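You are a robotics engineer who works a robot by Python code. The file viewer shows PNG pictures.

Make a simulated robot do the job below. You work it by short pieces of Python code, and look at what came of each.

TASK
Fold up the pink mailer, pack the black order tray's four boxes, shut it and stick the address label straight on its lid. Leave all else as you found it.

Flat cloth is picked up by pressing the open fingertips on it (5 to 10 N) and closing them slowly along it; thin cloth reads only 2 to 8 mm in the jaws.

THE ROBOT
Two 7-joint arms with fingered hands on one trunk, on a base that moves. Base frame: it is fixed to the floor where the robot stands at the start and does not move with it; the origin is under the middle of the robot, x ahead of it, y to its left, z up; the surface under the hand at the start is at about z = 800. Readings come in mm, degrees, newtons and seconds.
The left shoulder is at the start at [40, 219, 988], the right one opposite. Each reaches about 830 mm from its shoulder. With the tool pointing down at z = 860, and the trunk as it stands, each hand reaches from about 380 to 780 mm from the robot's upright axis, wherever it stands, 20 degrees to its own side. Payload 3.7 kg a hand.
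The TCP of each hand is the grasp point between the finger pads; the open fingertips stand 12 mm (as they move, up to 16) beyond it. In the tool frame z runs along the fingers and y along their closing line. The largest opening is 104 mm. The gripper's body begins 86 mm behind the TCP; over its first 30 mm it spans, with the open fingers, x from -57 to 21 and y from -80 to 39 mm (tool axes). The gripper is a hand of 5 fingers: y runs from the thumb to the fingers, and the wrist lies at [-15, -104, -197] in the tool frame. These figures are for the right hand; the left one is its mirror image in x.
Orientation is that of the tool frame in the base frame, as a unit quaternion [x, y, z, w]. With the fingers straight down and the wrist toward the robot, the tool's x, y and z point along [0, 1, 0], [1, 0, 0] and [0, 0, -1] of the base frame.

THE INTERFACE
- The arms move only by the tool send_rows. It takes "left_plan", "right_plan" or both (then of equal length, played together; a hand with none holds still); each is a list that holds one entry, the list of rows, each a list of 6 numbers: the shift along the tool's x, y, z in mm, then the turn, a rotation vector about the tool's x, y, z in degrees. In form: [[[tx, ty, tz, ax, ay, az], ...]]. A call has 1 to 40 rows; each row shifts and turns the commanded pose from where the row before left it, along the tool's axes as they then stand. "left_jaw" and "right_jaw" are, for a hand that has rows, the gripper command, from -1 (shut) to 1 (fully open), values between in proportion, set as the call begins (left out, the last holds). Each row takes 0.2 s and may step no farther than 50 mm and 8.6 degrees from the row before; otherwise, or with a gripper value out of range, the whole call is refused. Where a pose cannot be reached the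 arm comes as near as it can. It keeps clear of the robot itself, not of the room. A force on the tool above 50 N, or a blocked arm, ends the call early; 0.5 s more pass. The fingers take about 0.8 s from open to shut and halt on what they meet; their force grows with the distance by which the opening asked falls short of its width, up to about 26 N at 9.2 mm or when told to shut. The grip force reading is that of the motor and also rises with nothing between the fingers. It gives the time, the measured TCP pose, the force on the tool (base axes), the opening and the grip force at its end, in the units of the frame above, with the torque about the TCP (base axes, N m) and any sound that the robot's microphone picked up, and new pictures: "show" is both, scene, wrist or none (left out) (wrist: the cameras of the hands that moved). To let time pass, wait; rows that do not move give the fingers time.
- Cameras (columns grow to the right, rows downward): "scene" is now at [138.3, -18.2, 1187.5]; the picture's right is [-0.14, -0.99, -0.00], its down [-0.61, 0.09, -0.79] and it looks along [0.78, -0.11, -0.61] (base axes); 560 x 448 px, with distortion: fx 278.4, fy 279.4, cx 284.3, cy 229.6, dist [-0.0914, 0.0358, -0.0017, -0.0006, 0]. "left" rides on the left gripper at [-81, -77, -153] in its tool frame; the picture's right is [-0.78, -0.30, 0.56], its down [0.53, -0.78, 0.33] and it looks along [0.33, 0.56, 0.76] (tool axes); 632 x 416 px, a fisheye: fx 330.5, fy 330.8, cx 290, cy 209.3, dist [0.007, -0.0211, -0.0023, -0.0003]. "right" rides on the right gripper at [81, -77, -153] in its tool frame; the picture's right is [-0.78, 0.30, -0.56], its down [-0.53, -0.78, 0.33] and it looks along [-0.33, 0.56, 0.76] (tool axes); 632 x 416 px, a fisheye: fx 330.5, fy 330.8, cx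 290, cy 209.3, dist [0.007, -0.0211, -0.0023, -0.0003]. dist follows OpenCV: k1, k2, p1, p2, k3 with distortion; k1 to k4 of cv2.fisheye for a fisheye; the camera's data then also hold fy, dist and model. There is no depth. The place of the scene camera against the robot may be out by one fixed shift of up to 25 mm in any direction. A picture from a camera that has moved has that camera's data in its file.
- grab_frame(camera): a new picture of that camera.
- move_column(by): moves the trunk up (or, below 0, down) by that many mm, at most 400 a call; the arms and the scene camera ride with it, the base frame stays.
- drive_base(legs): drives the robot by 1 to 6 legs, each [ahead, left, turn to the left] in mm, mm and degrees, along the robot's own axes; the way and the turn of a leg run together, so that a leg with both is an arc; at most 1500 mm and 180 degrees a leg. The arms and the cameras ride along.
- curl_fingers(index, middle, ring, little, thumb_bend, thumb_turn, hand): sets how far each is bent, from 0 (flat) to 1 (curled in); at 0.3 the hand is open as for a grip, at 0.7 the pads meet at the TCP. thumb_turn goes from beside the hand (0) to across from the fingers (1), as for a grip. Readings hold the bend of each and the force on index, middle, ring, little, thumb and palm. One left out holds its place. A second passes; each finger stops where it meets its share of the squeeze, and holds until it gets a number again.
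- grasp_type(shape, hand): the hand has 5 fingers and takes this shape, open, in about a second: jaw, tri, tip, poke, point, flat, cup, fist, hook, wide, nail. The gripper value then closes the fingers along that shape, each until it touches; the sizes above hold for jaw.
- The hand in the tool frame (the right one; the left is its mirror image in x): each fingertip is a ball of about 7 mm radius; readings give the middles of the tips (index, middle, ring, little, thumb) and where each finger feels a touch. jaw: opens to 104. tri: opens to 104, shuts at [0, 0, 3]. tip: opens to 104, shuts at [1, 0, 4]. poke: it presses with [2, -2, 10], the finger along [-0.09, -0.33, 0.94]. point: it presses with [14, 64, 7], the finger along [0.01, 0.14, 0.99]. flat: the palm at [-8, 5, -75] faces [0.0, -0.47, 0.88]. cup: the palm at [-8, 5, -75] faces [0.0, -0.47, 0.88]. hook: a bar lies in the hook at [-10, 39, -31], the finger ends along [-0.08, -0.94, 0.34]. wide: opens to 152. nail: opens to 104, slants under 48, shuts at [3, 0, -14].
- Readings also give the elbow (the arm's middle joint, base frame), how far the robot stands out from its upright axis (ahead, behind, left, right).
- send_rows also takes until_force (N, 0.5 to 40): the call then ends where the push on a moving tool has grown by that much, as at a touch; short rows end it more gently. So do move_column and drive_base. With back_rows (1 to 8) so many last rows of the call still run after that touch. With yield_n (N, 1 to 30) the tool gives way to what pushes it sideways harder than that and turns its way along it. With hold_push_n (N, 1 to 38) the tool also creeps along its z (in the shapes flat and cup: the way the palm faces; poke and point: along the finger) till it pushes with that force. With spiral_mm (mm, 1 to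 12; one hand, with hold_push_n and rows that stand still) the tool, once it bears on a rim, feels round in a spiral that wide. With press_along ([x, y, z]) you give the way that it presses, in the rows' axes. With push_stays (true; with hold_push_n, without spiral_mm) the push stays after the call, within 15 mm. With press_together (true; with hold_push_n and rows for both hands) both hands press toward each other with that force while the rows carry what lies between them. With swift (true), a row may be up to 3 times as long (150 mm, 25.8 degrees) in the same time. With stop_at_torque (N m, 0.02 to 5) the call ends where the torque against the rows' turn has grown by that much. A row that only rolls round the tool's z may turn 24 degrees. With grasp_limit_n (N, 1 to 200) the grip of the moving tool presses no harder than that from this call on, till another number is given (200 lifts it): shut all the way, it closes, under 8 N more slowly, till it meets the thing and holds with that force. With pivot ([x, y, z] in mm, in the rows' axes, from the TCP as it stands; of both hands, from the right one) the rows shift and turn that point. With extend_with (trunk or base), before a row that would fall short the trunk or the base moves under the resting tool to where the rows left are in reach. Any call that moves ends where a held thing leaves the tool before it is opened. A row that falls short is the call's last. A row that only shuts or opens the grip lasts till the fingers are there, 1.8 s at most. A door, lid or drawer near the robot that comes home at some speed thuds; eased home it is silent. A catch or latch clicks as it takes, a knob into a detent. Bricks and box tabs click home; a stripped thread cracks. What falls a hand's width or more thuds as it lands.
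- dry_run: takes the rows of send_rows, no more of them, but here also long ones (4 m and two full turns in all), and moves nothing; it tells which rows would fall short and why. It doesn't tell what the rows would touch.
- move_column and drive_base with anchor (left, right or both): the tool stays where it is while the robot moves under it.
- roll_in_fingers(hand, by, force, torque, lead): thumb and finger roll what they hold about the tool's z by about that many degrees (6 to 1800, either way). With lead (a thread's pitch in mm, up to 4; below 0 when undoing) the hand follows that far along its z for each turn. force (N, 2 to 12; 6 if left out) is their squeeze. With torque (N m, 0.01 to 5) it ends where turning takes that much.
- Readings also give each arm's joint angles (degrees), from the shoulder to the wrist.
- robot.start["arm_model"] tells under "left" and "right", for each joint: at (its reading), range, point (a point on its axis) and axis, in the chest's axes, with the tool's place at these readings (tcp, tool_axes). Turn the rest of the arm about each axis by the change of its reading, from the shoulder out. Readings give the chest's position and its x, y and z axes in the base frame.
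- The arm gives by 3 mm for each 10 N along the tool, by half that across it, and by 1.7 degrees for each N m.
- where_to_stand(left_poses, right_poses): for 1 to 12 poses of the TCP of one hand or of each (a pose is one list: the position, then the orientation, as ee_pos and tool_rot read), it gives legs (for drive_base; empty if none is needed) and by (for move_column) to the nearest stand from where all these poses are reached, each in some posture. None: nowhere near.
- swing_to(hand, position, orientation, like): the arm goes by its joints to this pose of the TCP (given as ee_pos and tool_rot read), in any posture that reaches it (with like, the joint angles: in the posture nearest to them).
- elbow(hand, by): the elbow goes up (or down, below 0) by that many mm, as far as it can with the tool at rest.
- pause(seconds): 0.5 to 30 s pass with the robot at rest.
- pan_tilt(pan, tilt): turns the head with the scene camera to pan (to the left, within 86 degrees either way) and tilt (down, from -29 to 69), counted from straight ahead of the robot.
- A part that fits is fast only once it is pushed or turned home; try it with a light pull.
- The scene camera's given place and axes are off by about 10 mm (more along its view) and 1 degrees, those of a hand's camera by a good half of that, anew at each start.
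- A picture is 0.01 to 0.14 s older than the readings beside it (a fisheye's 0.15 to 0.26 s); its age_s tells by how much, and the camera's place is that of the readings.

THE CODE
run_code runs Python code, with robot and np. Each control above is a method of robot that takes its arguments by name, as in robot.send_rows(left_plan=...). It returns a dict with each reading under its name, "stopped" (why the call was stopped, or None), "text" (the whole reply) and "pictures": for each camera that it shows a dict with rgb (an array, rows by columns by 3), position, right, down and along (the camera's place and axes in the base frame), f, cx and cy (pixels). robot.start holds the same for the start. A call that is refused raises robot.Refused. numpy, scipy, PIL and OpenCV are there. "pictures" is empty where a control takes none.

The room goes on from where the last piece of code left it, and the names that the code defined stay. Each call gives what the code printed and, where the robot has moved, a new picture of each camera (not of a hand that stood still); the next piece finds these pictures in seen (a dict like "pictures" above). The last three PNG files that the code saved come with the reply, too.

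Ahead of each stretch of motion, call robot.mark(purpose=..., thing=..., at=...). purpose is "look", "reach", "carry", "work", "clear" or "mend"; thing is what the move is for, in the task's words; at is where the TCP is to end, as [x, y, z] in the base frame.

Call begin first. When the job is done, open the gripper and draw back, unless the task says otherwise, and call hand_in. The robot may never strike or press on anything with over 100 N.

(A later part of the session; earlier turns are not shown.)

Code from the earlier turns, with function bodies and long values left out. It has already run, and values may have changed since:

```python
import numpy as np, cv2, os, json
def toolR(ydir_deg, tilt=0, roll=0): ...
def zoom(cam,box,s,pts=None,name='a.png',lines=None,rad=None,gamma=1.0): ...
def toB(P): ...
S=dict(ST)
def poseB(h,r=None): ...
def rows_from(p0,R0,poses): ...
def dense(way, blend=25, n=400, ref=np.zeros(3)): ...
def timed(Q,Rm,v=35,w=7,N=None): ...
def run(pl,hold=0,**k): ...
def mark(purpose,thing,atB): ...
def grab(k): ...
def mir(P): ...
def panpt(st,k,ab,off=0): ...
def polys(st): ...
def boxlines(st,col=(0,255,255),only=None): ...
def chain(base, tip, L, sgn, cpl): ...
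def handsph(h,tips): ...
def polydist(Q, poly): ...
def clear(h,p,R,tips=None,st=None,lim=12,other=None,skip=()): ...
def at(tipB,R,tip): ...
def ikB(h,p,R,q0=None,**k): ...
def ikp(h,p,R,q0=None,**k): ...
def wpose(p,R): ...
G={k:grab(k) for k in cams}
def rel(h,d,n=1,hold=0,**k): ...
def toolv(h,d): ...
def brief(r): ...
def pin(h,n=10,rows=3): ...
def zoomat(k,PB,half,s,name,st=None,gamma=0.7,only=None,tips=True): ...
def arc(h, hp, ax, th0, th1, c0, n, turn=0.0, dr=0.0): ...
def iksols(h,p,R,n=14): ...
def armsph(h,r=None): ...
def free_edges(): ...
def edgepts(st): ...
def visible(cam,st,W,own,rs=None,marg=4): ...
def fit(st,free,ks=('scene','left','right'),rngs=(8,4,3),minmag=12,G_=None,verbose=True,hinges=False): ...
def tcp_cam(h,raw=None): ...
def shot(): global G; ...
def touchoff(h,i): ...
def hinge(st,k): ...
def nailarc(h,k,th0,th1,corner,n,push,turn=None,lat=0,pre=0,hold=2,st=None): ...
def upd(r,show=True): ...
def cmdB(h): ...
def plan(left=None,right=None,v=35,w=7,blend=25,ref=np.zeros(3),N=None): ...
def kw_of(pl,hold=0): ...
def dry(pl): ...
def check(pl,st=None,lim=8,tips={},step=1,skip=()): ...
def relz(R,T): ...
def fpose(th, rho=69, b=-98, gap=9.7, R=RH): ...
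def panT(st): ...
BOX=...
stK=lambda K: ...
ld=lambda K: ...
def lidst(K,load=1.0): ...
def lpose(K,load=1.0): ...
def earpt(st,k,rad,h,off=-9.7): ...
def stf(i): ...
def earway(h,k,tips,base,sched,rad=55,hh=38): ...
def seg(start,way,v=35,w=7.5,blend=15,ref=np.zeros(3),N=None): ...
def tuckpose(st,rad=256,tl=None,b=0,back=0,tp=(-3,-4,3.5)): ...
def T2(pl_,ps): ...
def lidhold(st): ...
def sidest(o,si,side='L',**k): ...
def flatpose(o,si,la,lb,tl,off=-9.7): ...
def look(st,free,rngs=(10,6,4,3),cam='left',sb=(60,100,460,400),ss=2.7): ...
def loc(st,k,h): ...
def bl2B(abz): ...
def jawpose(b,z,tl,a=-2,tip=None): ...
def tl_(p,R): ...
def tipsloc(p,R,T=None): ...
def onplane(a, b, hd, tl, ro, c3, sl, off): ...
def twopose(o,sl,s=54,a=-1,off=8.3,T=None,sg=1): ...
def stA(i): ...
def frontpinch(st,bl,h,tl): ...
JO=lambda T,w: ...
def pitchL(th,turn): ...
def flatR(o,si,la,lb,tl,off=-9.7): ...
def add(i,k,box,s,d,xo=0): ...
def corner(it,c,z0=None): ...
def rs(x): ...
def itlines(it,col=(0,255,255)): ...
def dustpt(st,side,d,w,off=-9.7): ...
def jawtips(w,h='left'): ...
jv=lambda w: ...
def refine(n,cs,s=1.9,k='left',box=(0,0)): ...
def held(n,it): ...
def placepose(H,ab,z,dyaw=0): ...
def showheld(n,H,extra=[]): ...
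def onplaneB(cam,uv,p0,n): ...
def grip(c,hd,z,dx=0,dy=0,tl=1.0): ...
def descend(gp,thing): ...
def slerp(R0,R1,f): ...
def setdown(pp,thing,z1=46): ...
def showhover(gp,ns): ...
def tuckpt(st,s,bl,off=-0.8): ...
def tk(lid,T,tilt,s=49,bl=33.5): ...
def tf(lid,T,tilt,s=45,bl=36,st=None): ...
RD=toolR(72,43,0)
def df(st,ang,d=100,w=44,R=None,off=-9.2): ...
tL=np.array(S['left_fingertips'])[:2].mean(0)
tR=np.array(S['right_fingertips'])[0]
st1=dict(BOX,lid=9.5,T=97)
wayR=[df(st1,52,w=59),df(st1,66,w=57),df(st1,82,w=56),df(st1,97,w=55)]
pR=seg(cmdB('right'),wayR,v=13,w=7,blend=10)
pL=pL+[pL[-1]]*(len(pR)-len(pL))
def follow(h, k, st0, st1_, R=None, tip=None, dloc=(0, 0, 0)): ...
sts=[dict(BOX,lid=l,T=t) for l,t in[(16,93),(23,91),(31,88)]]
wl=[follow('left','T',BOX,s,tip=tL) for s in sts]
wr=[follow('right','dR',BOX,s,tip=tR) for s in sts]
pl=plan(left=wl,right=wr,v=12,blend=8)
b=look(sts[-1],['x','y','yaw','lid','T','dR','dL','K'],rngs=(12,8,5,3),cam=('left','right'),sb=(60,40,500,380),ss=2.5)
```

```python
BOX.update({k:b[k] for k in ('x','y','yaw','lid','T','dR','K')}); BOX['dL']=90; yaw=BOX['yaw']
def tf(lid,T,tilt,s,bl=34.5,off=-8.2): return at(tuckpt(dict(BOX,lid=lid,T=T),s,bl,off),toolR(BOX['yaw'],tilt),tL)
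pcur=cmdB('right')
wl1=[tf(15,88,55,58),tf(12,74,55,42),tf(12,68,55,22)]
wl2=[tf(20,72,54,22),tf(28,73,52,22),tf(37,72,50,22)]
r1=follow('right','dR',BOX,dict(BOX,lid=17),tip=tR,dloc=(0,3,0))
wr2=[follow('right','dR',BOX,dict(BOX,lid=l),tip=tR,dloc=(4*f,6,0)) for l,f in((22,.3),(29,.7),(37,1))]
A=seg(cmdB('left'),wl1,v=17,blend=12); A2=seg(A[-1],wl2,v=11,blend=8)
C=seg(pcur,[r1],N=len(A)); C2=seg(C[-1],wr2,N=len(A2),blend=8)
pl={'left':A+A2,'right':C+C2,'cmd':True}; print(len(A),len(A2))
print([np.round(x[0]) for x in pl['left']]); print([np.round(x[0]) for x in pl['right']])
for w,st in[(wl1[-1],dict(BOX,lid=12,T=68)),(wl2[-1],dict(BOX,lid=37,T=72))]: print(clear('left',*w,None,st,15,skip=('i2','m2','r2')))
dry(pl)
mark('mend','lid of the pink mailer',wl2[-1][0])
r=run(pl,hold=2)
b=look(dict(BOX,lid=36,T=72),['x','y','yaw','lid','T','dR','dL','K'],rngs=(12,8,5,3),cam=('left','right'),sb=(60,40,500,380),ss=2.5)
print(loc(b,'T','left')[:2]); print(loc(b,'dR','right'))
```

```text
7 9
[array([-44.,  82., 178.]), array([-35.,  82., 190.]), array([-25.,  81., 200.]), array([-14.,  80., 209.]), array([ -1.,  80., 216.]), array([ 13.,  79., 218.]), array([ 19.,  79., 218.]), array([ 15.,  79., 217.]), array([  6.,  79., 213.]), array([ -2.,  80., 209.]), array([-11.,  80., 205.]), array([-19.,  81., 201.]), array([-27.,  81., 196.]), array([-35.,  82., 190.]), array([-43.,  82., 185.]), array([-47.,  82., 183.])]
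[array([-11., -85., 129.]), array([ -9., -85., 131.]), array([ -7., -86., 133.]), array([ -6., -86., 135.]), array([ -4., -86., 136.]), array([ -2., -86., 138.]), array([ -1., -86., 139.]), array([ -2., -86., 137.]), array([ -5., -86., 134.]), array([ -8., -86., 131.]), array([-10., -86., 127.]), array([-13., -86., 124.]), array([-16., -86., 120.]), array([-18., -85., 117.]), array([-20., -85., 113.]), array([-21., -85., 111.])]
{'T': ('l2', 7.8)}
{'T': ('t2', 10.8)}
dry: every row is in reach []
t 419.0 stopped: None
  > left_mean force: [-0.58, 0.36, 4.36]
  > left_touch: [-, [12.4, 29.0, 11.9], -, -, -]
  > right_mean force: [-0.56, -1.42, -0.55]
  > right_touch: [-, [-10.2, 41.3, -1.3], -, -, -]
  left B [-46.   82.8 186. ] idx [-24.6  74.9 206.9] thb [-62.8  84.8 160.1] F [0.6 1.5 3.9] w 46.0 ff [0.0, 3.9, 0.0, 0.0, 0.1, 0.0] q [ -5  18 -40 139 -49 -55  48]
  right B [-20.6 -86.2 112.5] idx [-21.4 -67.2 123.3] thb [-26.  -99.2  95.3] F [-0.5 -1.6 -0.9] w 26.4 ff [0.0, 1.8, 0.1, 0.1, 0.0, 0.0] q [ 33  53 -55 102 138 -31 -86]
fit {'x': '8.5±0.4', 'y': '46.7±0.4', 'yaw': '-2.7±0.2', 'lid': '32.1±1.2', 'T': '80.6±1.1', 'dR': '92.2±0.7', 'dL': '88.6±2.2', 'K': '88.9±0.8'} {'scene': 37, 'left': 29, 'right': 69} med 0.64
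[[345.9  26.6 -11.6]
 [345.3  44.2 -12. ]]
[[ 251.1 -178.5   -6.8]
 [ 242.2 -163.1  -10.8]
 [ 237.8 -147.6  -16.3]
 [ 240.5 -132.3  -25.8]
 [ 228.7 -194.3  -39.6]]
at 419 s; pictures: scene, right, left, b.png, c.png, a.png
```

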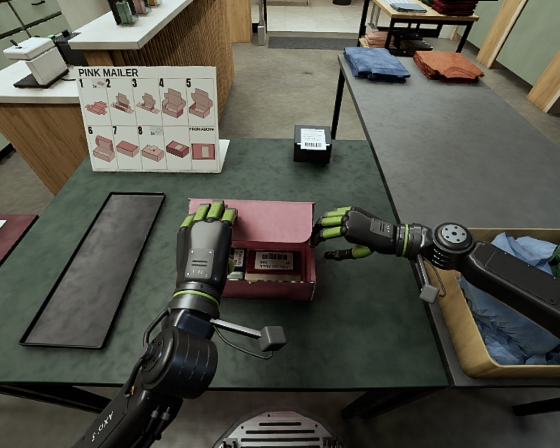

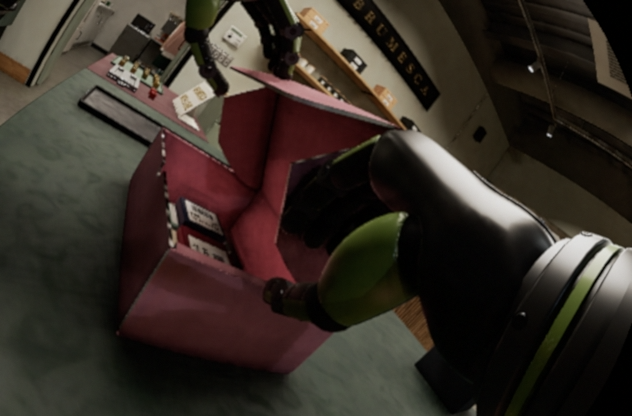

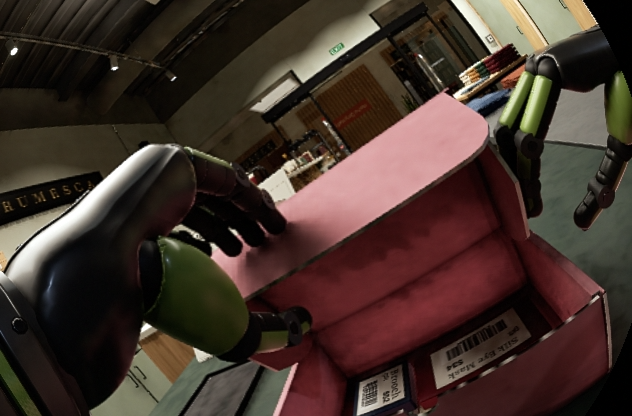

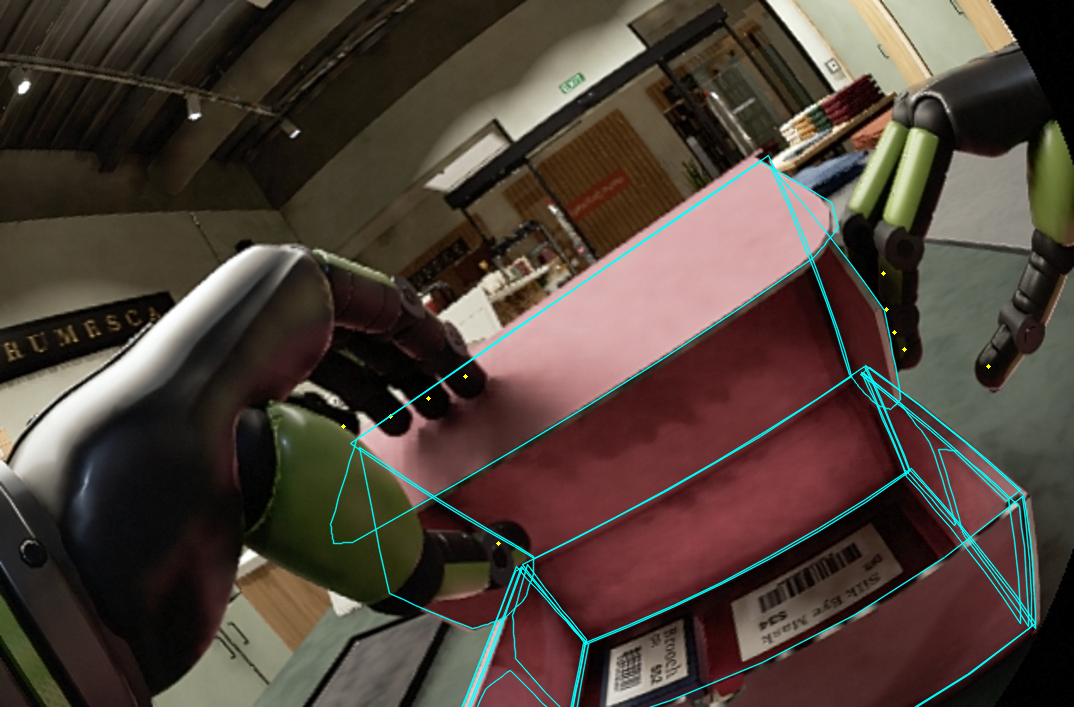

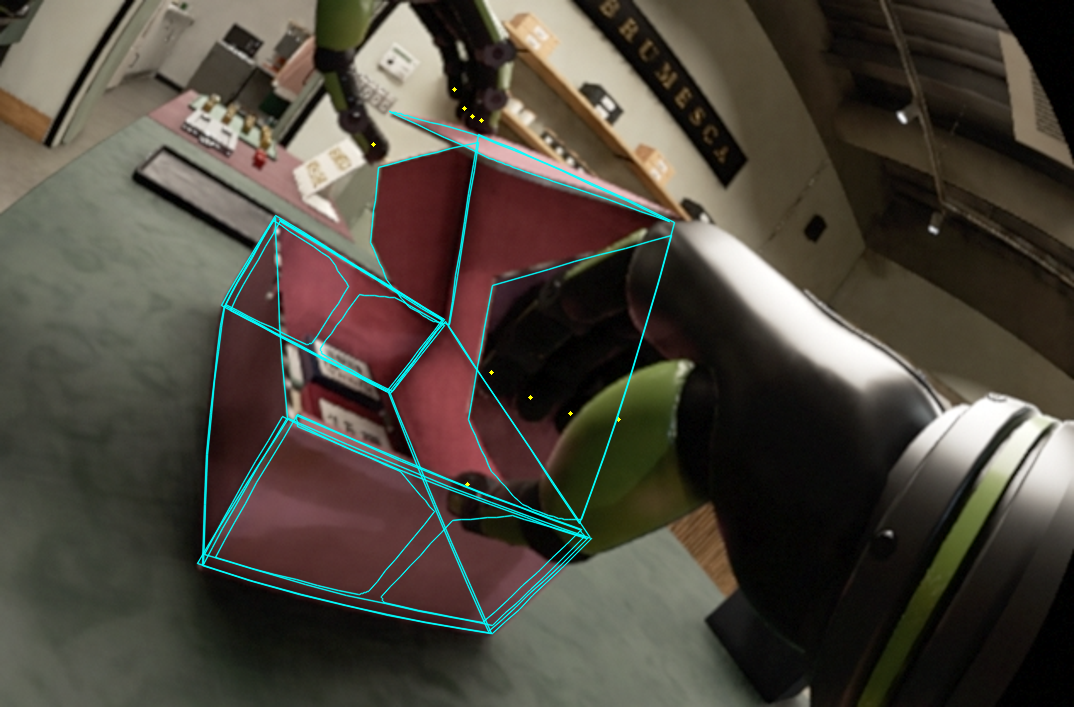

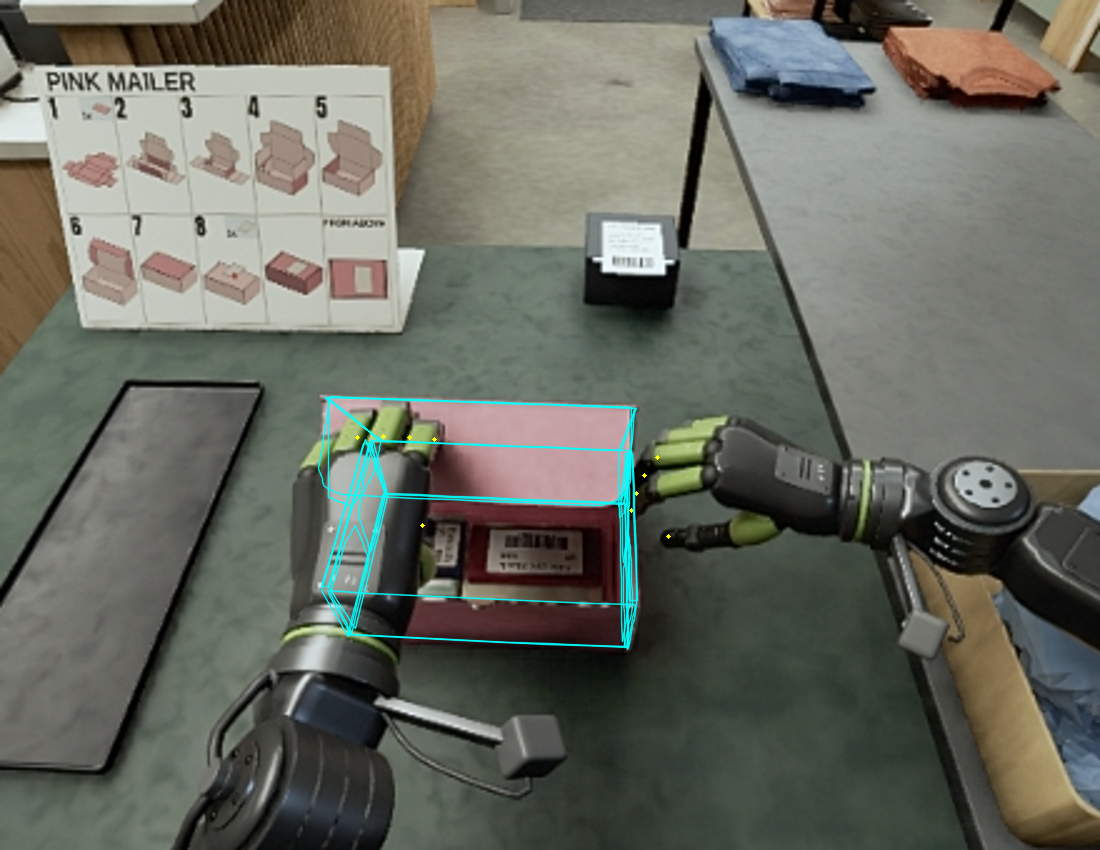

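```python
BOX.update({k:b[k] for k in ('x','y','yaw','lid','T','dR','K')}); BOX['dL']=90; yaw=BOX['yaw']
tL=np.array(S['left_fingertips'])[:2].mean(0); tR=np.array(S['right_fingertips'])[0]
sts=[dict(BOX,lid=l,T=t) for l,t in[(40,78),(49,76)]]
wl=[follow('left','T',BOX,s,tip=tL) for s in sts]
A=seg(cmdB('left'),wl,v=9,blend=8)
r1=follow('right','dR',BOX,dict(BOX,lid=41),tip=tR,dloc=(0,3,0))
RL=toolR(88,4,0)
def lp(st,d,bl,off=-8.5,R=None): return at(panpt(st,'lid',(158+d,bl),off),RL if R is None else R,tR)
hov=lp(dict(BOX,lid=42),68,42,-26)
C=seg(cmdB('right'),[r1],N=4)
wr=[(r1[0]+[4,-14,8],RD),(np.array([52,-104,160.]),slerp(RD,RL,0.55)),(hov[0]+[12,-70,14],slerp(RD,RL,0.9)),hov]
C2=seg(C[-1],wr,v=32,w=7,blend=25)
pR=C+C2; pL=A+[A[-1]]*(len(pR)-len(A))
pl={'left':pL,'right':pR,'cmd':True}; print(len(A),len(pR)); print([np.round(x[0]) for x in pR]); dry(pl)
for l in(40,49): check({'right':seg(C[-1],wr,v=8,w=2,blend=25)[3:]},dict(BOX,lid=l,dR=88),lim=14)
for l,T in[(49,76),(58,105),(70,98),(90,90)]:
    st=dict(BOX,lid=l,T=T); w=lp(st,68,42); lw=tf(min(l,68),max(T,76),50,45)
    print(l,np.round(w[0]),clear('right',*w,None,st,12,other=('left',*lw,None)),np.round(ikB('right',*w)[0]),'| L',np.round(lw[0]),clear('left',*lw,None,st,12),np.round(ikB('left',*lw)[0]))
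```

```text
7 15
[array([-21., -86., 110.]), array([-22., -86., 105.]), array([-23., -86., 100.]), array([-24., -86.,  98.]), array([-18., -94., 105.]), array([   2., -101.,  122.]), array([  22., -102.,  137.]), array([  41., -102.,  151.]), array([ 57., -86., 160.]), array([ 67., -58., 161.]), array([ 75., -31., 162.]), array([ 81.,  -3., 161.]), array([ 79.,  25., 157.]), array([ 74.,  53., 151.]), array([ 72.,  65., 149.])]
dry: every row is in reach []
near: {'r:dR': (('i1', 4.1), 5), 'r:lid': (('i1', 4.1), 5)}
near: {'r:lid': (('i1', 5.8), 3), 'r:dR': (('i1', 5.6), 0)}
49 [ 52.  66. 132.] {'lid': ('i2', -0.1)} [ 69.  12. -69.  70.  90. -65. -40.] | L [-87.  84. 141.] {'T': ('i2', -0.6)} [-11.  26. -48. 137. -63. -57.  63.]
58 [ 44.  67. 124.] {'lid': ('i2', -0.1)} [ 68.  13. -69.  72.  89. -64. -39.] | L [-81.  84. 101.] {'T': ('m2', -0.5)} [-12.  27. -48. 129. -69. -54.  73.]
70 [ 36.  67. 112.] {'lid': ('i2', -0.1)} [ 67.  13. -70.  74.  88. -63. -38.] | L [-92.  84.  76.] {'F': ('i2', 11.2), 'T': ('m2', 0.2)} [-13.  28. -50. 126. -75. -54.  80.]
90 [29. 67. 90.] {'lid': ('t2', -1.8)} [ 64.  14. -70.  74.  86. -61. -38.] | L [-97.  84.  79.] {} [-14.  29. -50. 127. -75. -55.  80.]
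at 419 s; pictures: scene
```

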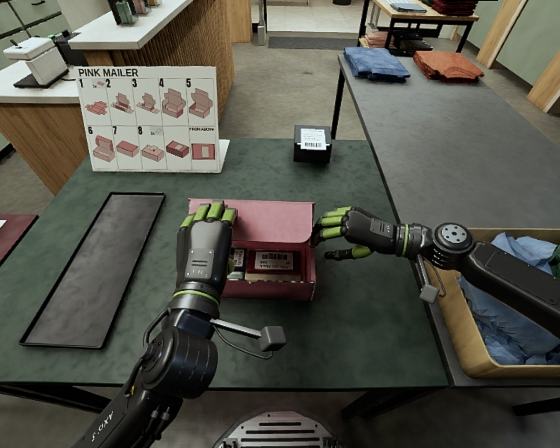

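```python
r1=follow('right','dR',BOX,dict(BOX,lid=43),tip=tR,dloc=(0,3,0))
C=seg(cmdB('right'),[r1],N=5)
wr=[(r1[0]+[2,-22,8],RD),(np.array([52,-110,160.]),slerp(RD,RL,0.55)),(hov[0]+[12,-70,14],slerp(RD,RL,0.9)),hov]
C2=seg(C[-1],wr,v=32,w=7,blend=22)
pR=C+C2; pL=A+[A[-1]]*(len(pR)-len(A))
pl={'left':pL,'right':pR,'cmd':True}
mark('work','lid of the pink mailer',hov[0])
r=run(pl,hold=2)
b=look(dict(BOX,lid=46,T=80,dR=88),['x','y','yaw','lid','T','dR','K'],rngs=(14,8,5,3),cam=('left','right'),sb=(60,40,500,380),ss=2.5)
print(loc(b,'T','left')[:2]); print(loc(b,'lid','right'))
```

```text
t 423.4 stopped: None
  > left_mean force: [-1.39, -0.19, 1.9]
  > left_touch: [-, [9.1, 28.8, 12.4], -, -, -]
  > right_mean force: [-0.2, 0.11, 0.0]
  left B [-79.2  84.9 147.9] idx [-57.7  77.1 168.8] thb [-96.1  86.9 122. ] F [-0.8 -0.1  1.5] w 45.8 ff [0.1, 2.3, 0.1, 0.0, 0.0, 0.0] q [-15  20 -41 137 -61 -50  58]
  right B [ 71.2  64.8 146.3] idx [ 65.6  84.9 143.6] thb [ 69.3  43.1 141.7] F [0.1 0.4 0.7] w 25.8 ff [0.1, 0.0, 0.1, 0.1, 0.0, 0.1] q [ 81  13 -85  65 107 -57 -44]
fit {'x': '11.0±0.5', 'y': '51.6±0.4', 'yaw': '-3.0±0.3', 'lid': '42.4±1.7', 'T': '86.7±1.5', 'dR': '88.0±0.8', 'K': '91.0±1.3'} {'scene': 34, 'left': 42, 'right': 9} med 0.41
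[[357.5  21.9 -12.1]
 [356.9  39.5 -12.3]]
[[222.9  36.1 -27.6]
 [210.7  37.8 -39.6]
 [202.8  38.8 -55.5]
 [202.2  40.1 -73.7]
 [217.6  -5.4 -30.5]]
at 423 s; pictures: scene, right, left, b.png, c.png, a.png
```

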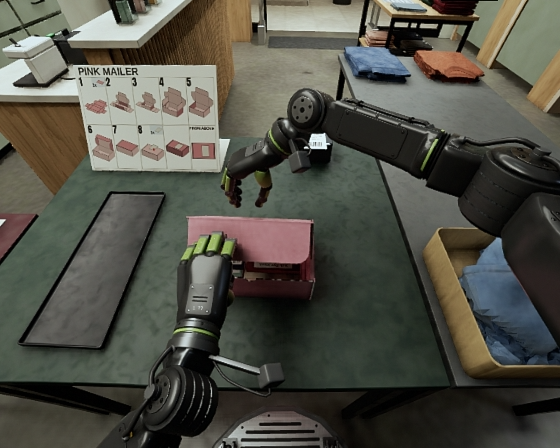

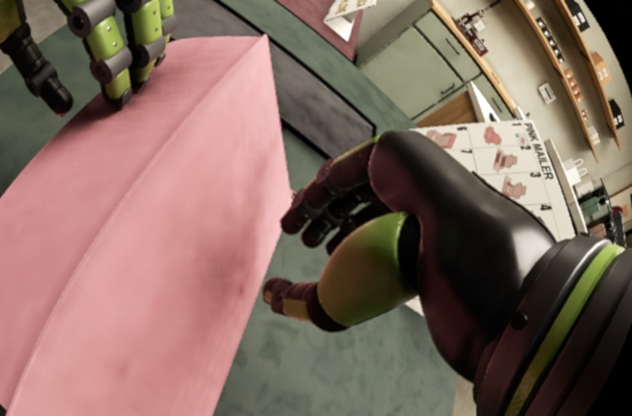

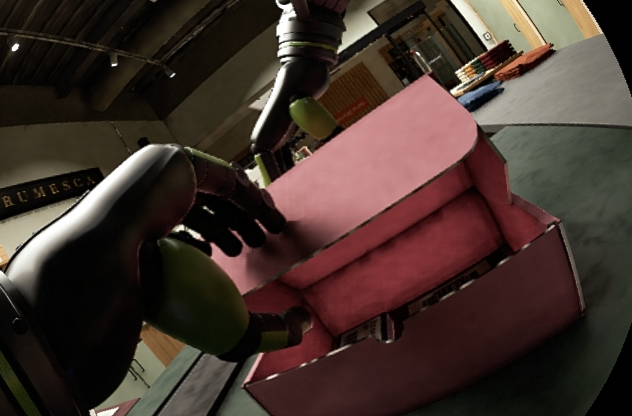

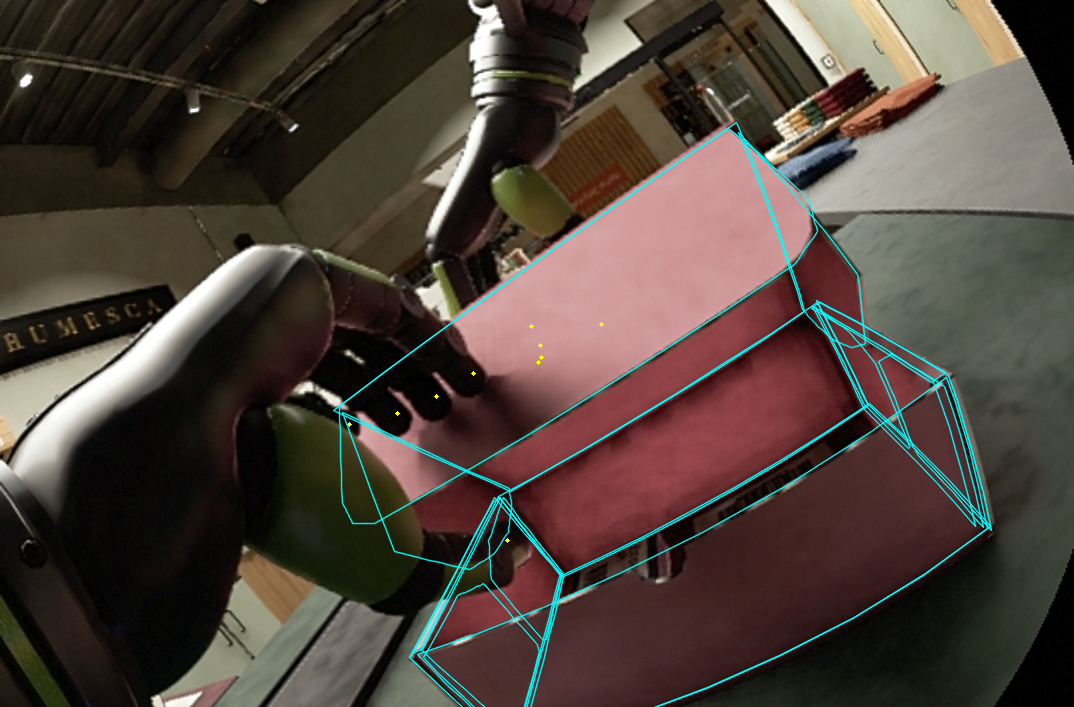

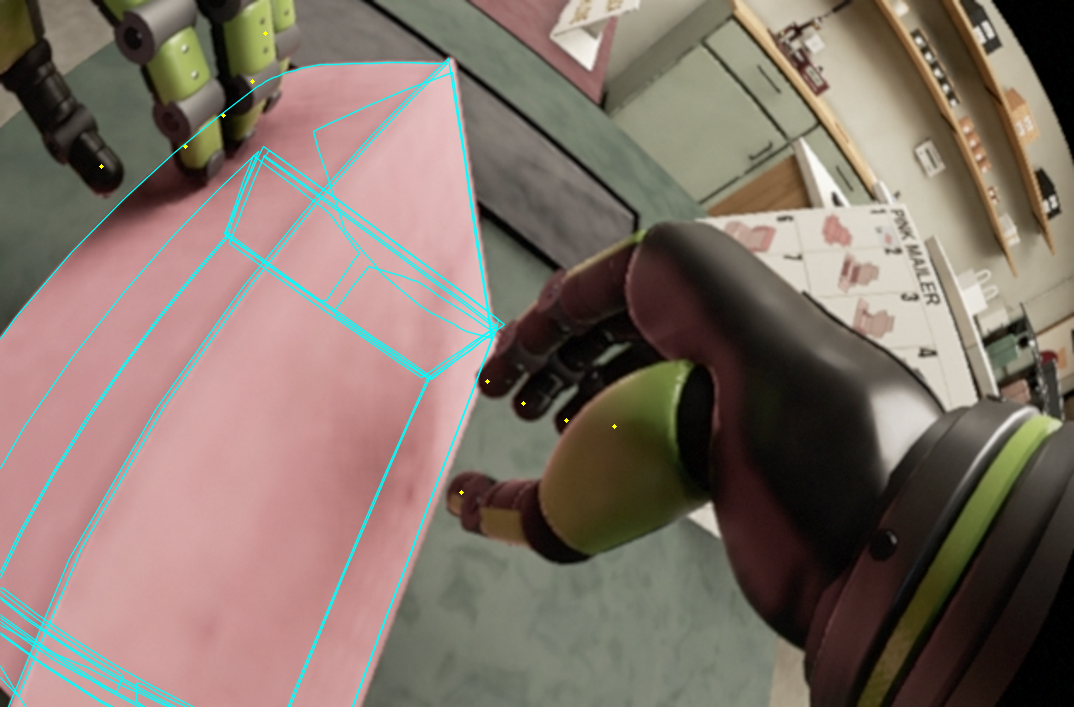

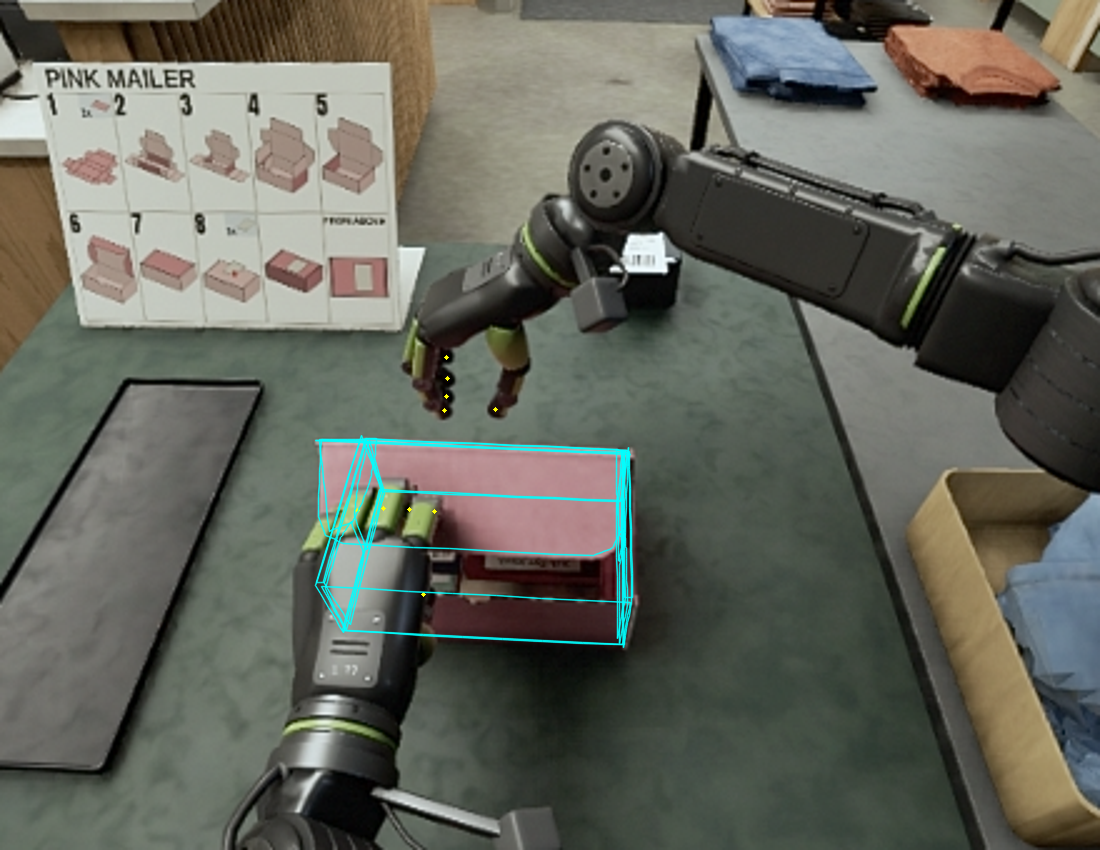

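```python
BOX.update({k:b[k] for k in ('x','y','yaw','T','dR')}); BOX.update(K=90,lid=b['lid']+b['K']-90,T=85); yaw=BOX['yaw']
tL=np.array(S['left_fingertips'])[:2].mean(0); tR=np.array(S['right_fingertips'])[0]
print(loc(BOX,'T','left')[:2])
RL=poseB('right')[1]
sts=[dict(BOX,lid=l,T=t) for l,t in[(48,89),(53,96),(57,103)]]
wl=[follow('left','T',BOX,s,tip=tL,R=toolR(yaw,t),dloc=(-2*f,0,0)) for s,t,f in zip(sts,(53,56,58),(.3,.7,1))]
wr=[lp(s,68,36,-8.2) for s in sts]
C=seg(cmdB('right'),[lp(BOX,68,36,-9)],N=2); A=[cmdB('left')]*2
A2=seg(A[-1],wl,N=7,blend=8); C2=seg(C[-1],wr,N=7,blend=4)
pl={'left':A+A2,'right':C+C2,'cmd':True}; dry(pl)
print(np.round(wl[-1][0]),np.round(wr[-1][0]),clear('left',*wl[-1],None,sts[-1],20))
mark('work','tuck flap of the pink mailer',wl[-1][0])
r=run(pl,hold=2)
b=look(sts[-1],['x','y','yaw','lid','T','F','K'],rngs=(10,7,5,3),cam=('left','right'),sb=(60,40,500,380),ss=2.5)
print(loc(b,'T','left')[:2]); print(loc(b,'lid','right'))
R0,t0=panT(b)['base']; print('edge',(tuckpt(b,73,0)-t0)@R0,'wall top',(panpt(b,'F',(-157.5,0),-0.8)-t0)@R0)
```

```text
[[358.9  21.9 -11.6]
 [358.2  39.5 -11.8]]
dry: every row is in reach []
[-82.  85.  99.] [ 45.  66. 124.] {'F': ('t2', 18.5), 'T': ('m2', 3.0)}
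t 426.1 stopped: None
  > left_mean force: [-2.86, 0.49, 1.74]
  > left_touch: [[-10.9, 31.1, 12.4], -, -, -, -]
  > right_mean force: [1.04, -0.1, 1.21]
  > right_touch: [[9.7, 22.3, 11.4], -, -, -, [4.0, -26.4, 11.6]]
  left B [-82.2  86.9  99.6] idx [-63.5  77.9 121.5] thb [-95.8  89.   71.9] F [-3.  -0.3  1.3] w 45.9 ff [3.3, 0.1, 0.1, 0.1, 0.0, 0.0] q [-20  22 -40 125 -88 -42  87]
  right B [ 45.2  67.  124.8] idx [ 39.5  88.5 121.6] thb [ 43.2  45.3 120.2] F [1.5 0.5 1.4] w 28.2 ff [0.7, 0.0, 0.0, 0.0, 0.6, 0.0] q [ 79  15 -86  73 104 -53 -39]
fit {'x': '14.1±0.9', 'y': '51.2±0.3', 'yaw': '-2.8±0.2', 'lid': '56.6±1.2', 'T': '99.5±1.1', 'F': '87.0±1.0', 'K': '91.5±1.0'} {'scene': 40, 'left': 38, 'right': 13} med 0.54
[[356.1  22.9 -10.2]
 [355.5  43.3 -10.1]]
[[226.6  38.5  -9.5]
 [212.5  38.5 -18.8]
 [200.1  39.8 -31.8]
 [194.9  41.  -49.2]
 [220.9  -4.4 -11.3]]
edge [-8.09105588e+01 -6.38912276e-15  9.16300772e+01] wall top [-8.32694852e+01  6.11930624e-15  7.73941768e+01]
at 426 s; pictures: scene, right, left, b.png, c.png, a.png
```

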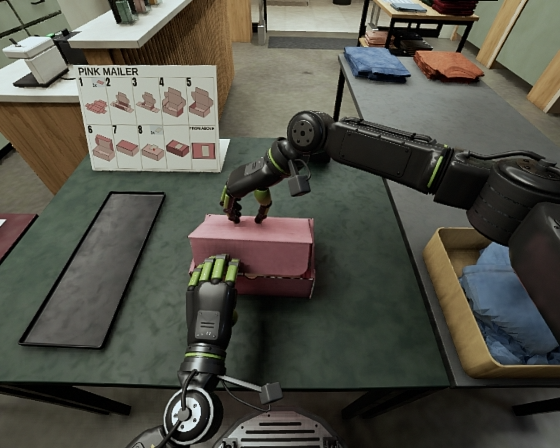

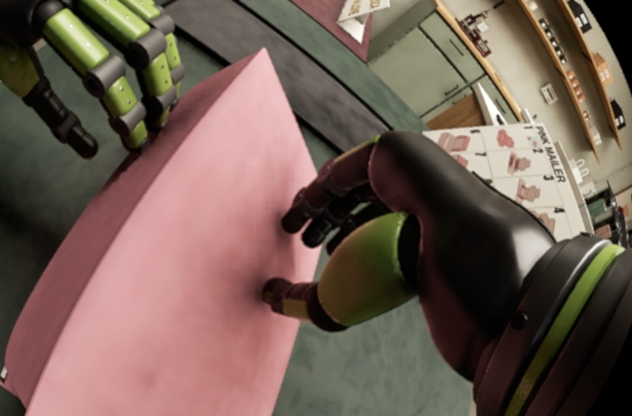

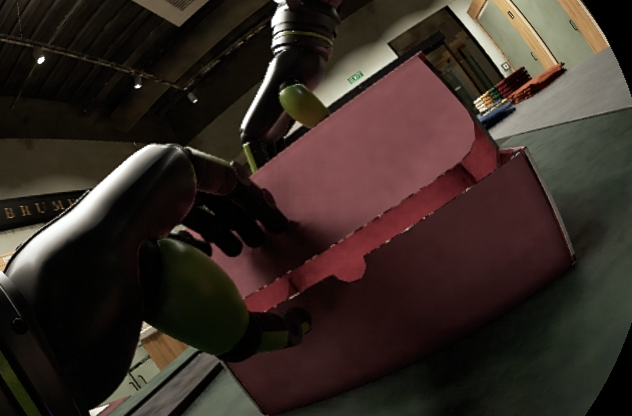

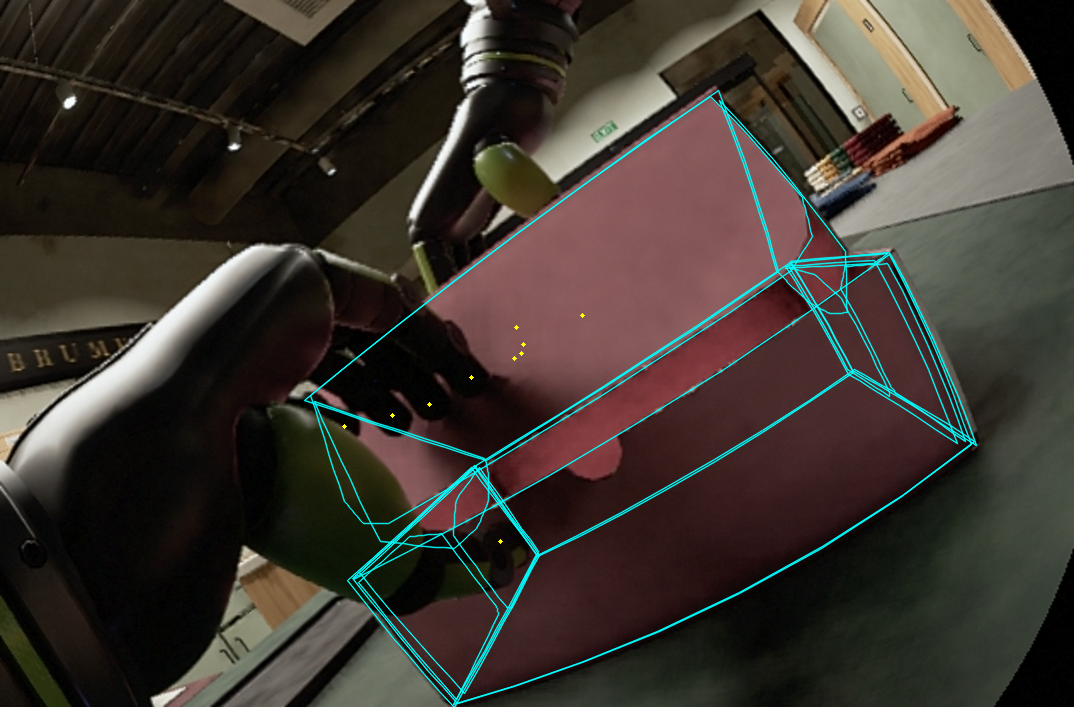

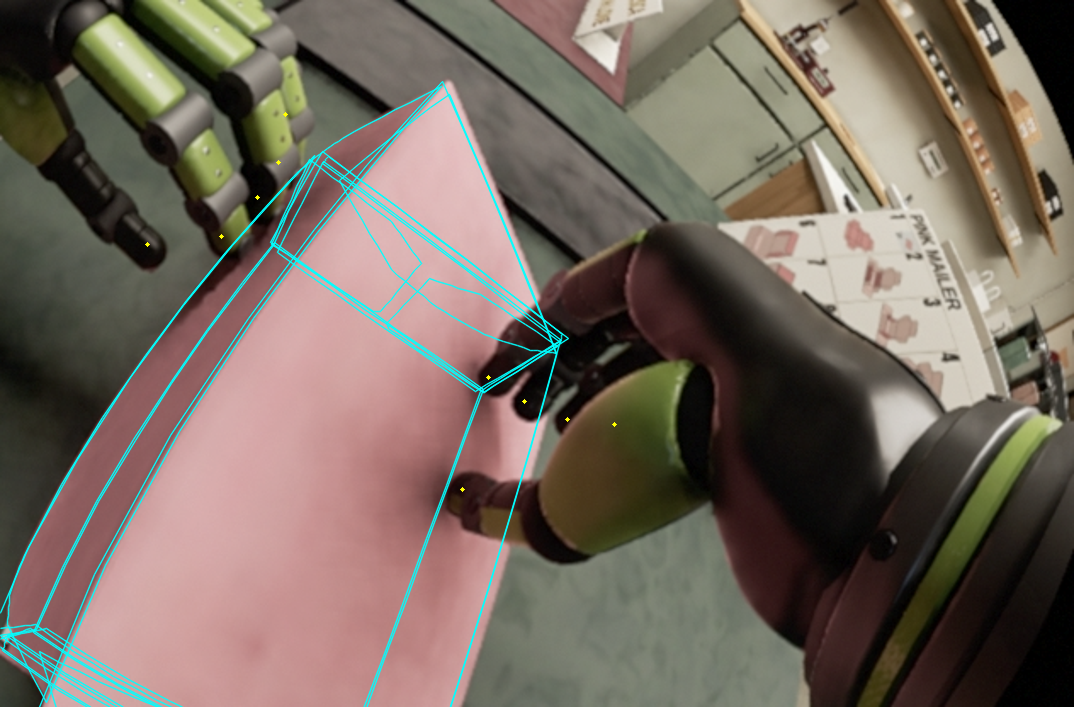

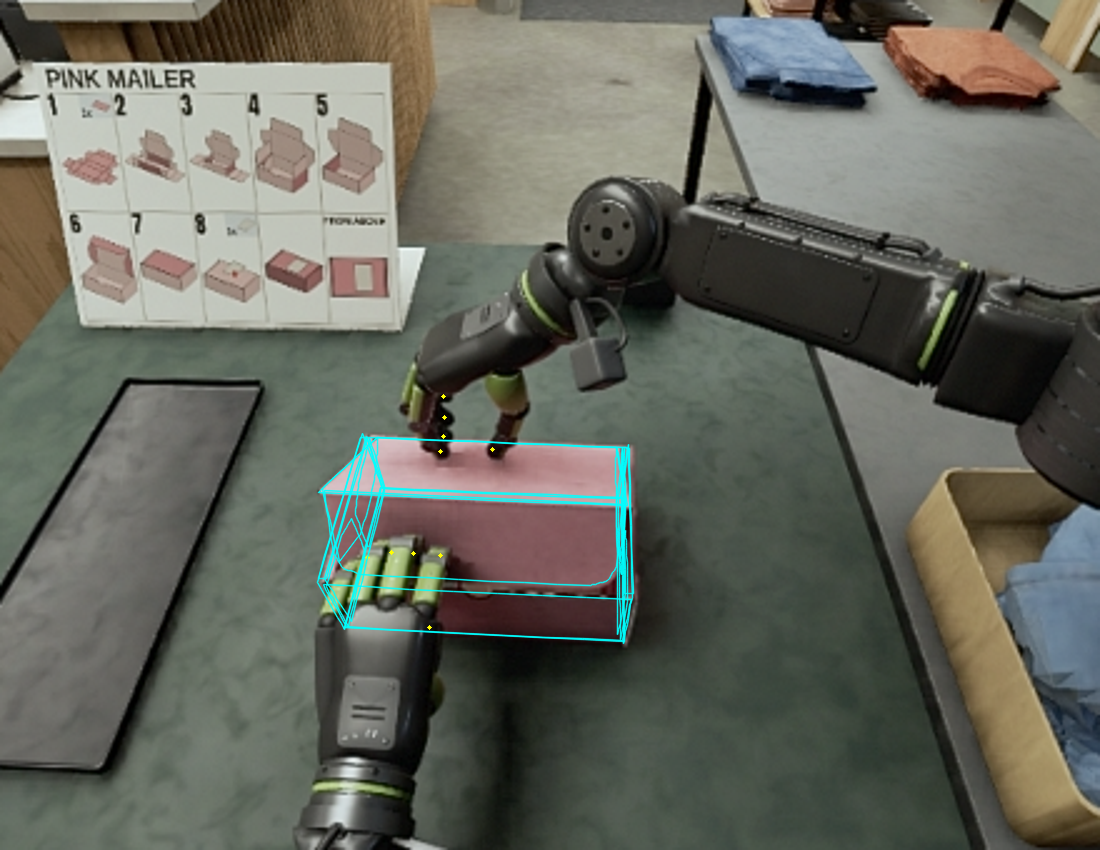

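```python
BOX.update({k:b[k] for k in ('x','y','yaw','T','lid','K','F')}); yaw=BOX['yaw']
def edge(st):
    R0,t0=panT(st)['base']; return np.round((tuckpt(st,73,0)-t0)@R0,1)
sts=[dict(BOX,lid=l,T=t) for l,t in[(58,103.5),(59.8,105.5)]]
print([edge(s) for s in sts])
wl=[follow('left','T',BOX,s,tip=tL,dloc=(-2.5*f,0,0)) for s,f in zip(sts,(.5,1))]
wr=[follow('right','lid',BOX,s,tip=tR,dloc=(0,0,0.5)) for s in sts]
pl=plan(left=wl,right=wr,N=4,blend=3)
print(np.round(cmdB('left')[0],1),np.round(wl[-1][0],1),np.round(cmdB('right')[0],1),np.round(wr[-1][0],1))
r=run(pl,hold=2)
b=look(sts[-1],['x','y','yaw','lid','T','F','K'],rngs=(8,6,4,3),cam=('left','right'),sb=(160,180,360,330),ss=5)
print(loc(b,'T','left')[:2]); print(loc(b,'lid','right')[[0,4]])
R0,t0=panT(b)['base']; print('edge',edge(b),'wall top',(panpt(b,'F',(-157.5,0),-0.8)-t0)@R0)
```

```text
[array([-76.4,  -0. ,  86.2]), array([-74.1,   0. ,  80.7])]
[-81.3  87.   99.2] [-79.   86.9  90.8] [ 44.9  67.  124.4] [ 42.4  67.1 120.9]
t 427.8 stopped: None
  > left_mean force: [-3.45, 0.84, 0.53]
  > left_touch: [[-9.8, 29.7, 12.3], -, -, -, -]
  > right_mean force: [1.64, -1.01, 2.7]
  > right_touch: [[9.9, 21.6, 12.2], -, -, -, -]
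  left B [-79.8  85.8  90.3] idx [-62.1  78.6 112.8] thb [-93.4  88.   62.6] F [-3.5 -0.1  0.2] w 45.4 ff [3.5, 0.1, 0.0, 0.0, 0.1, 0.0] q [-19  22 -40 123 -89 -42  89]
  right B [ 42.2  64.5 122.6] idx [ 36.6  86.1 119.4] thb [ 41.  43. 119.] F [ 2.  -0.8  2.7] w 30.5 ff [3.2, 0.1, 0.0, 0.0, 0.1, 0.1] q [ 78  16 -87  74 103 -53 -39]
fit {'x': '15.2±0.7', 'y': '49.4±0.3', 'yaw': '-3.3±0.2', 'lid': '61.7±1.1', 'T': '99.5±1.1', 'F': '89.4±0.6', 'K': '90.0±1.0'} {'scene': 46, 'left': 38, 'right': 20} med 0.69
[[354.9  24.7 -10.3]
 [354.5  43.3  -9. ]]
[[230.5  37.9  -8.8]
 [224.2  -4.9 -11.7]]
edge [-79.4   0.   81.7] wall top [-8.00156075e+01  5.49826678e-16  7.74957520e+01]
at 428 s; pictures: scene, left, b.png, c.png, a.png
```

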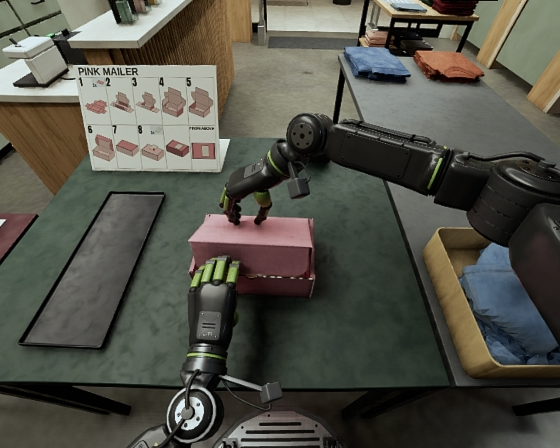

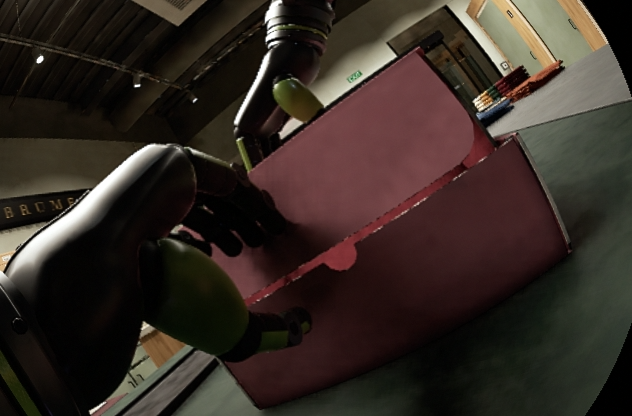

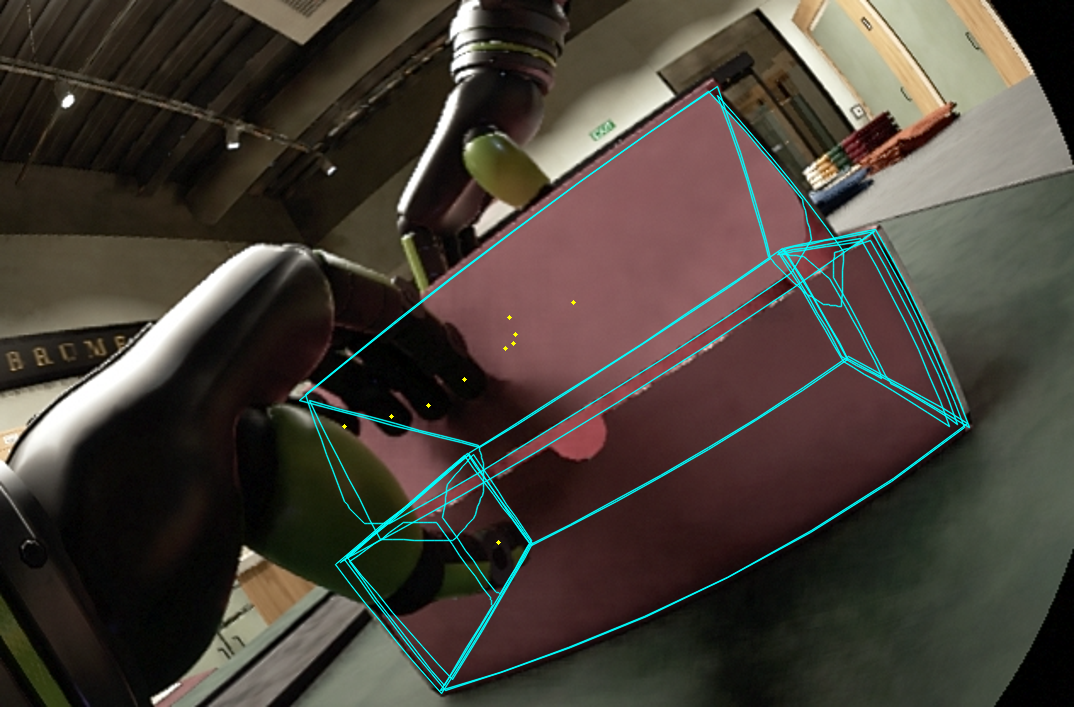

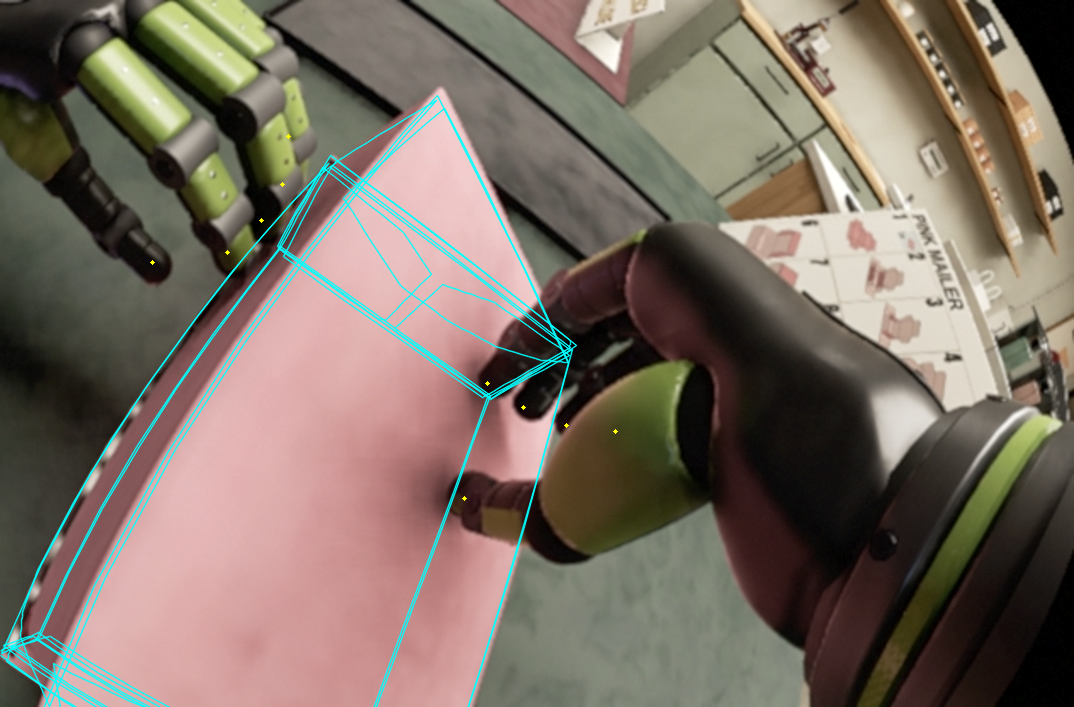

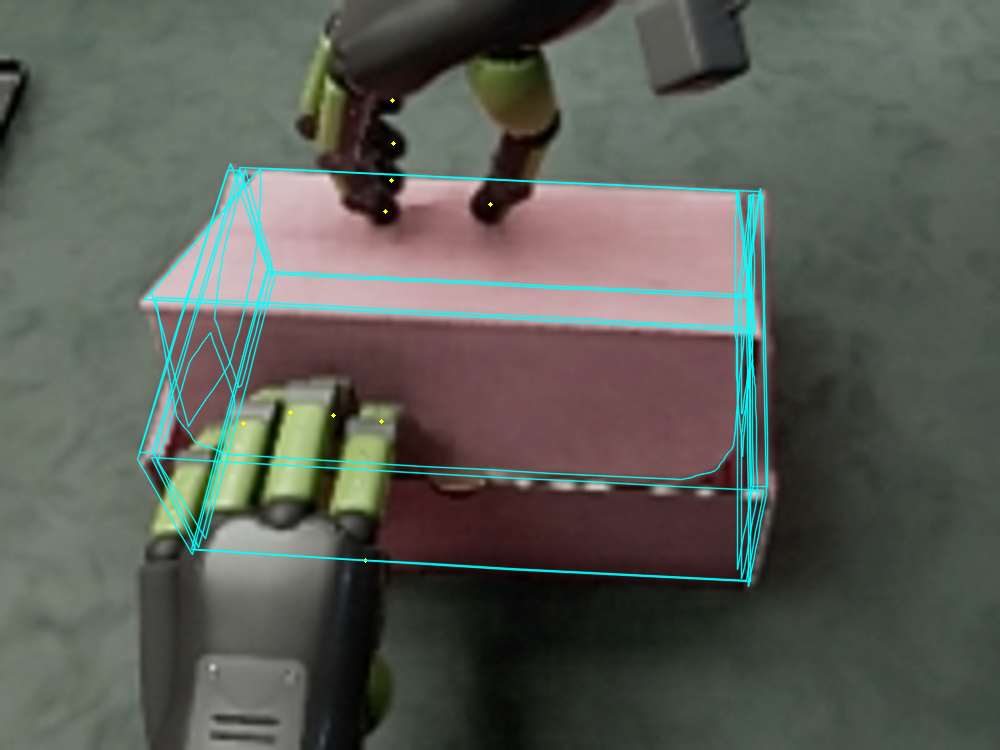

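```python
zoom(G['right'],(0,230,130,400),6,None,'a.png',None,gamma=0.55)
zoom(G['right'],(60,70,220,260),5,None,'b.png',None,gamma=0.55)
zoom(G['left'],(300,120,540,290),4.5,None,'c.png',None,gamma=0.55)
print(toB(np.array(G['right']['position'])),toB(np.array(G['left']['position'])))
```

```text
[-38.18351697 -23.85104965 267.5082644 ] [-251.10769185    8.66059934  103.69143841]
at 428 s; pictures: a.png, b.png, c.png
```

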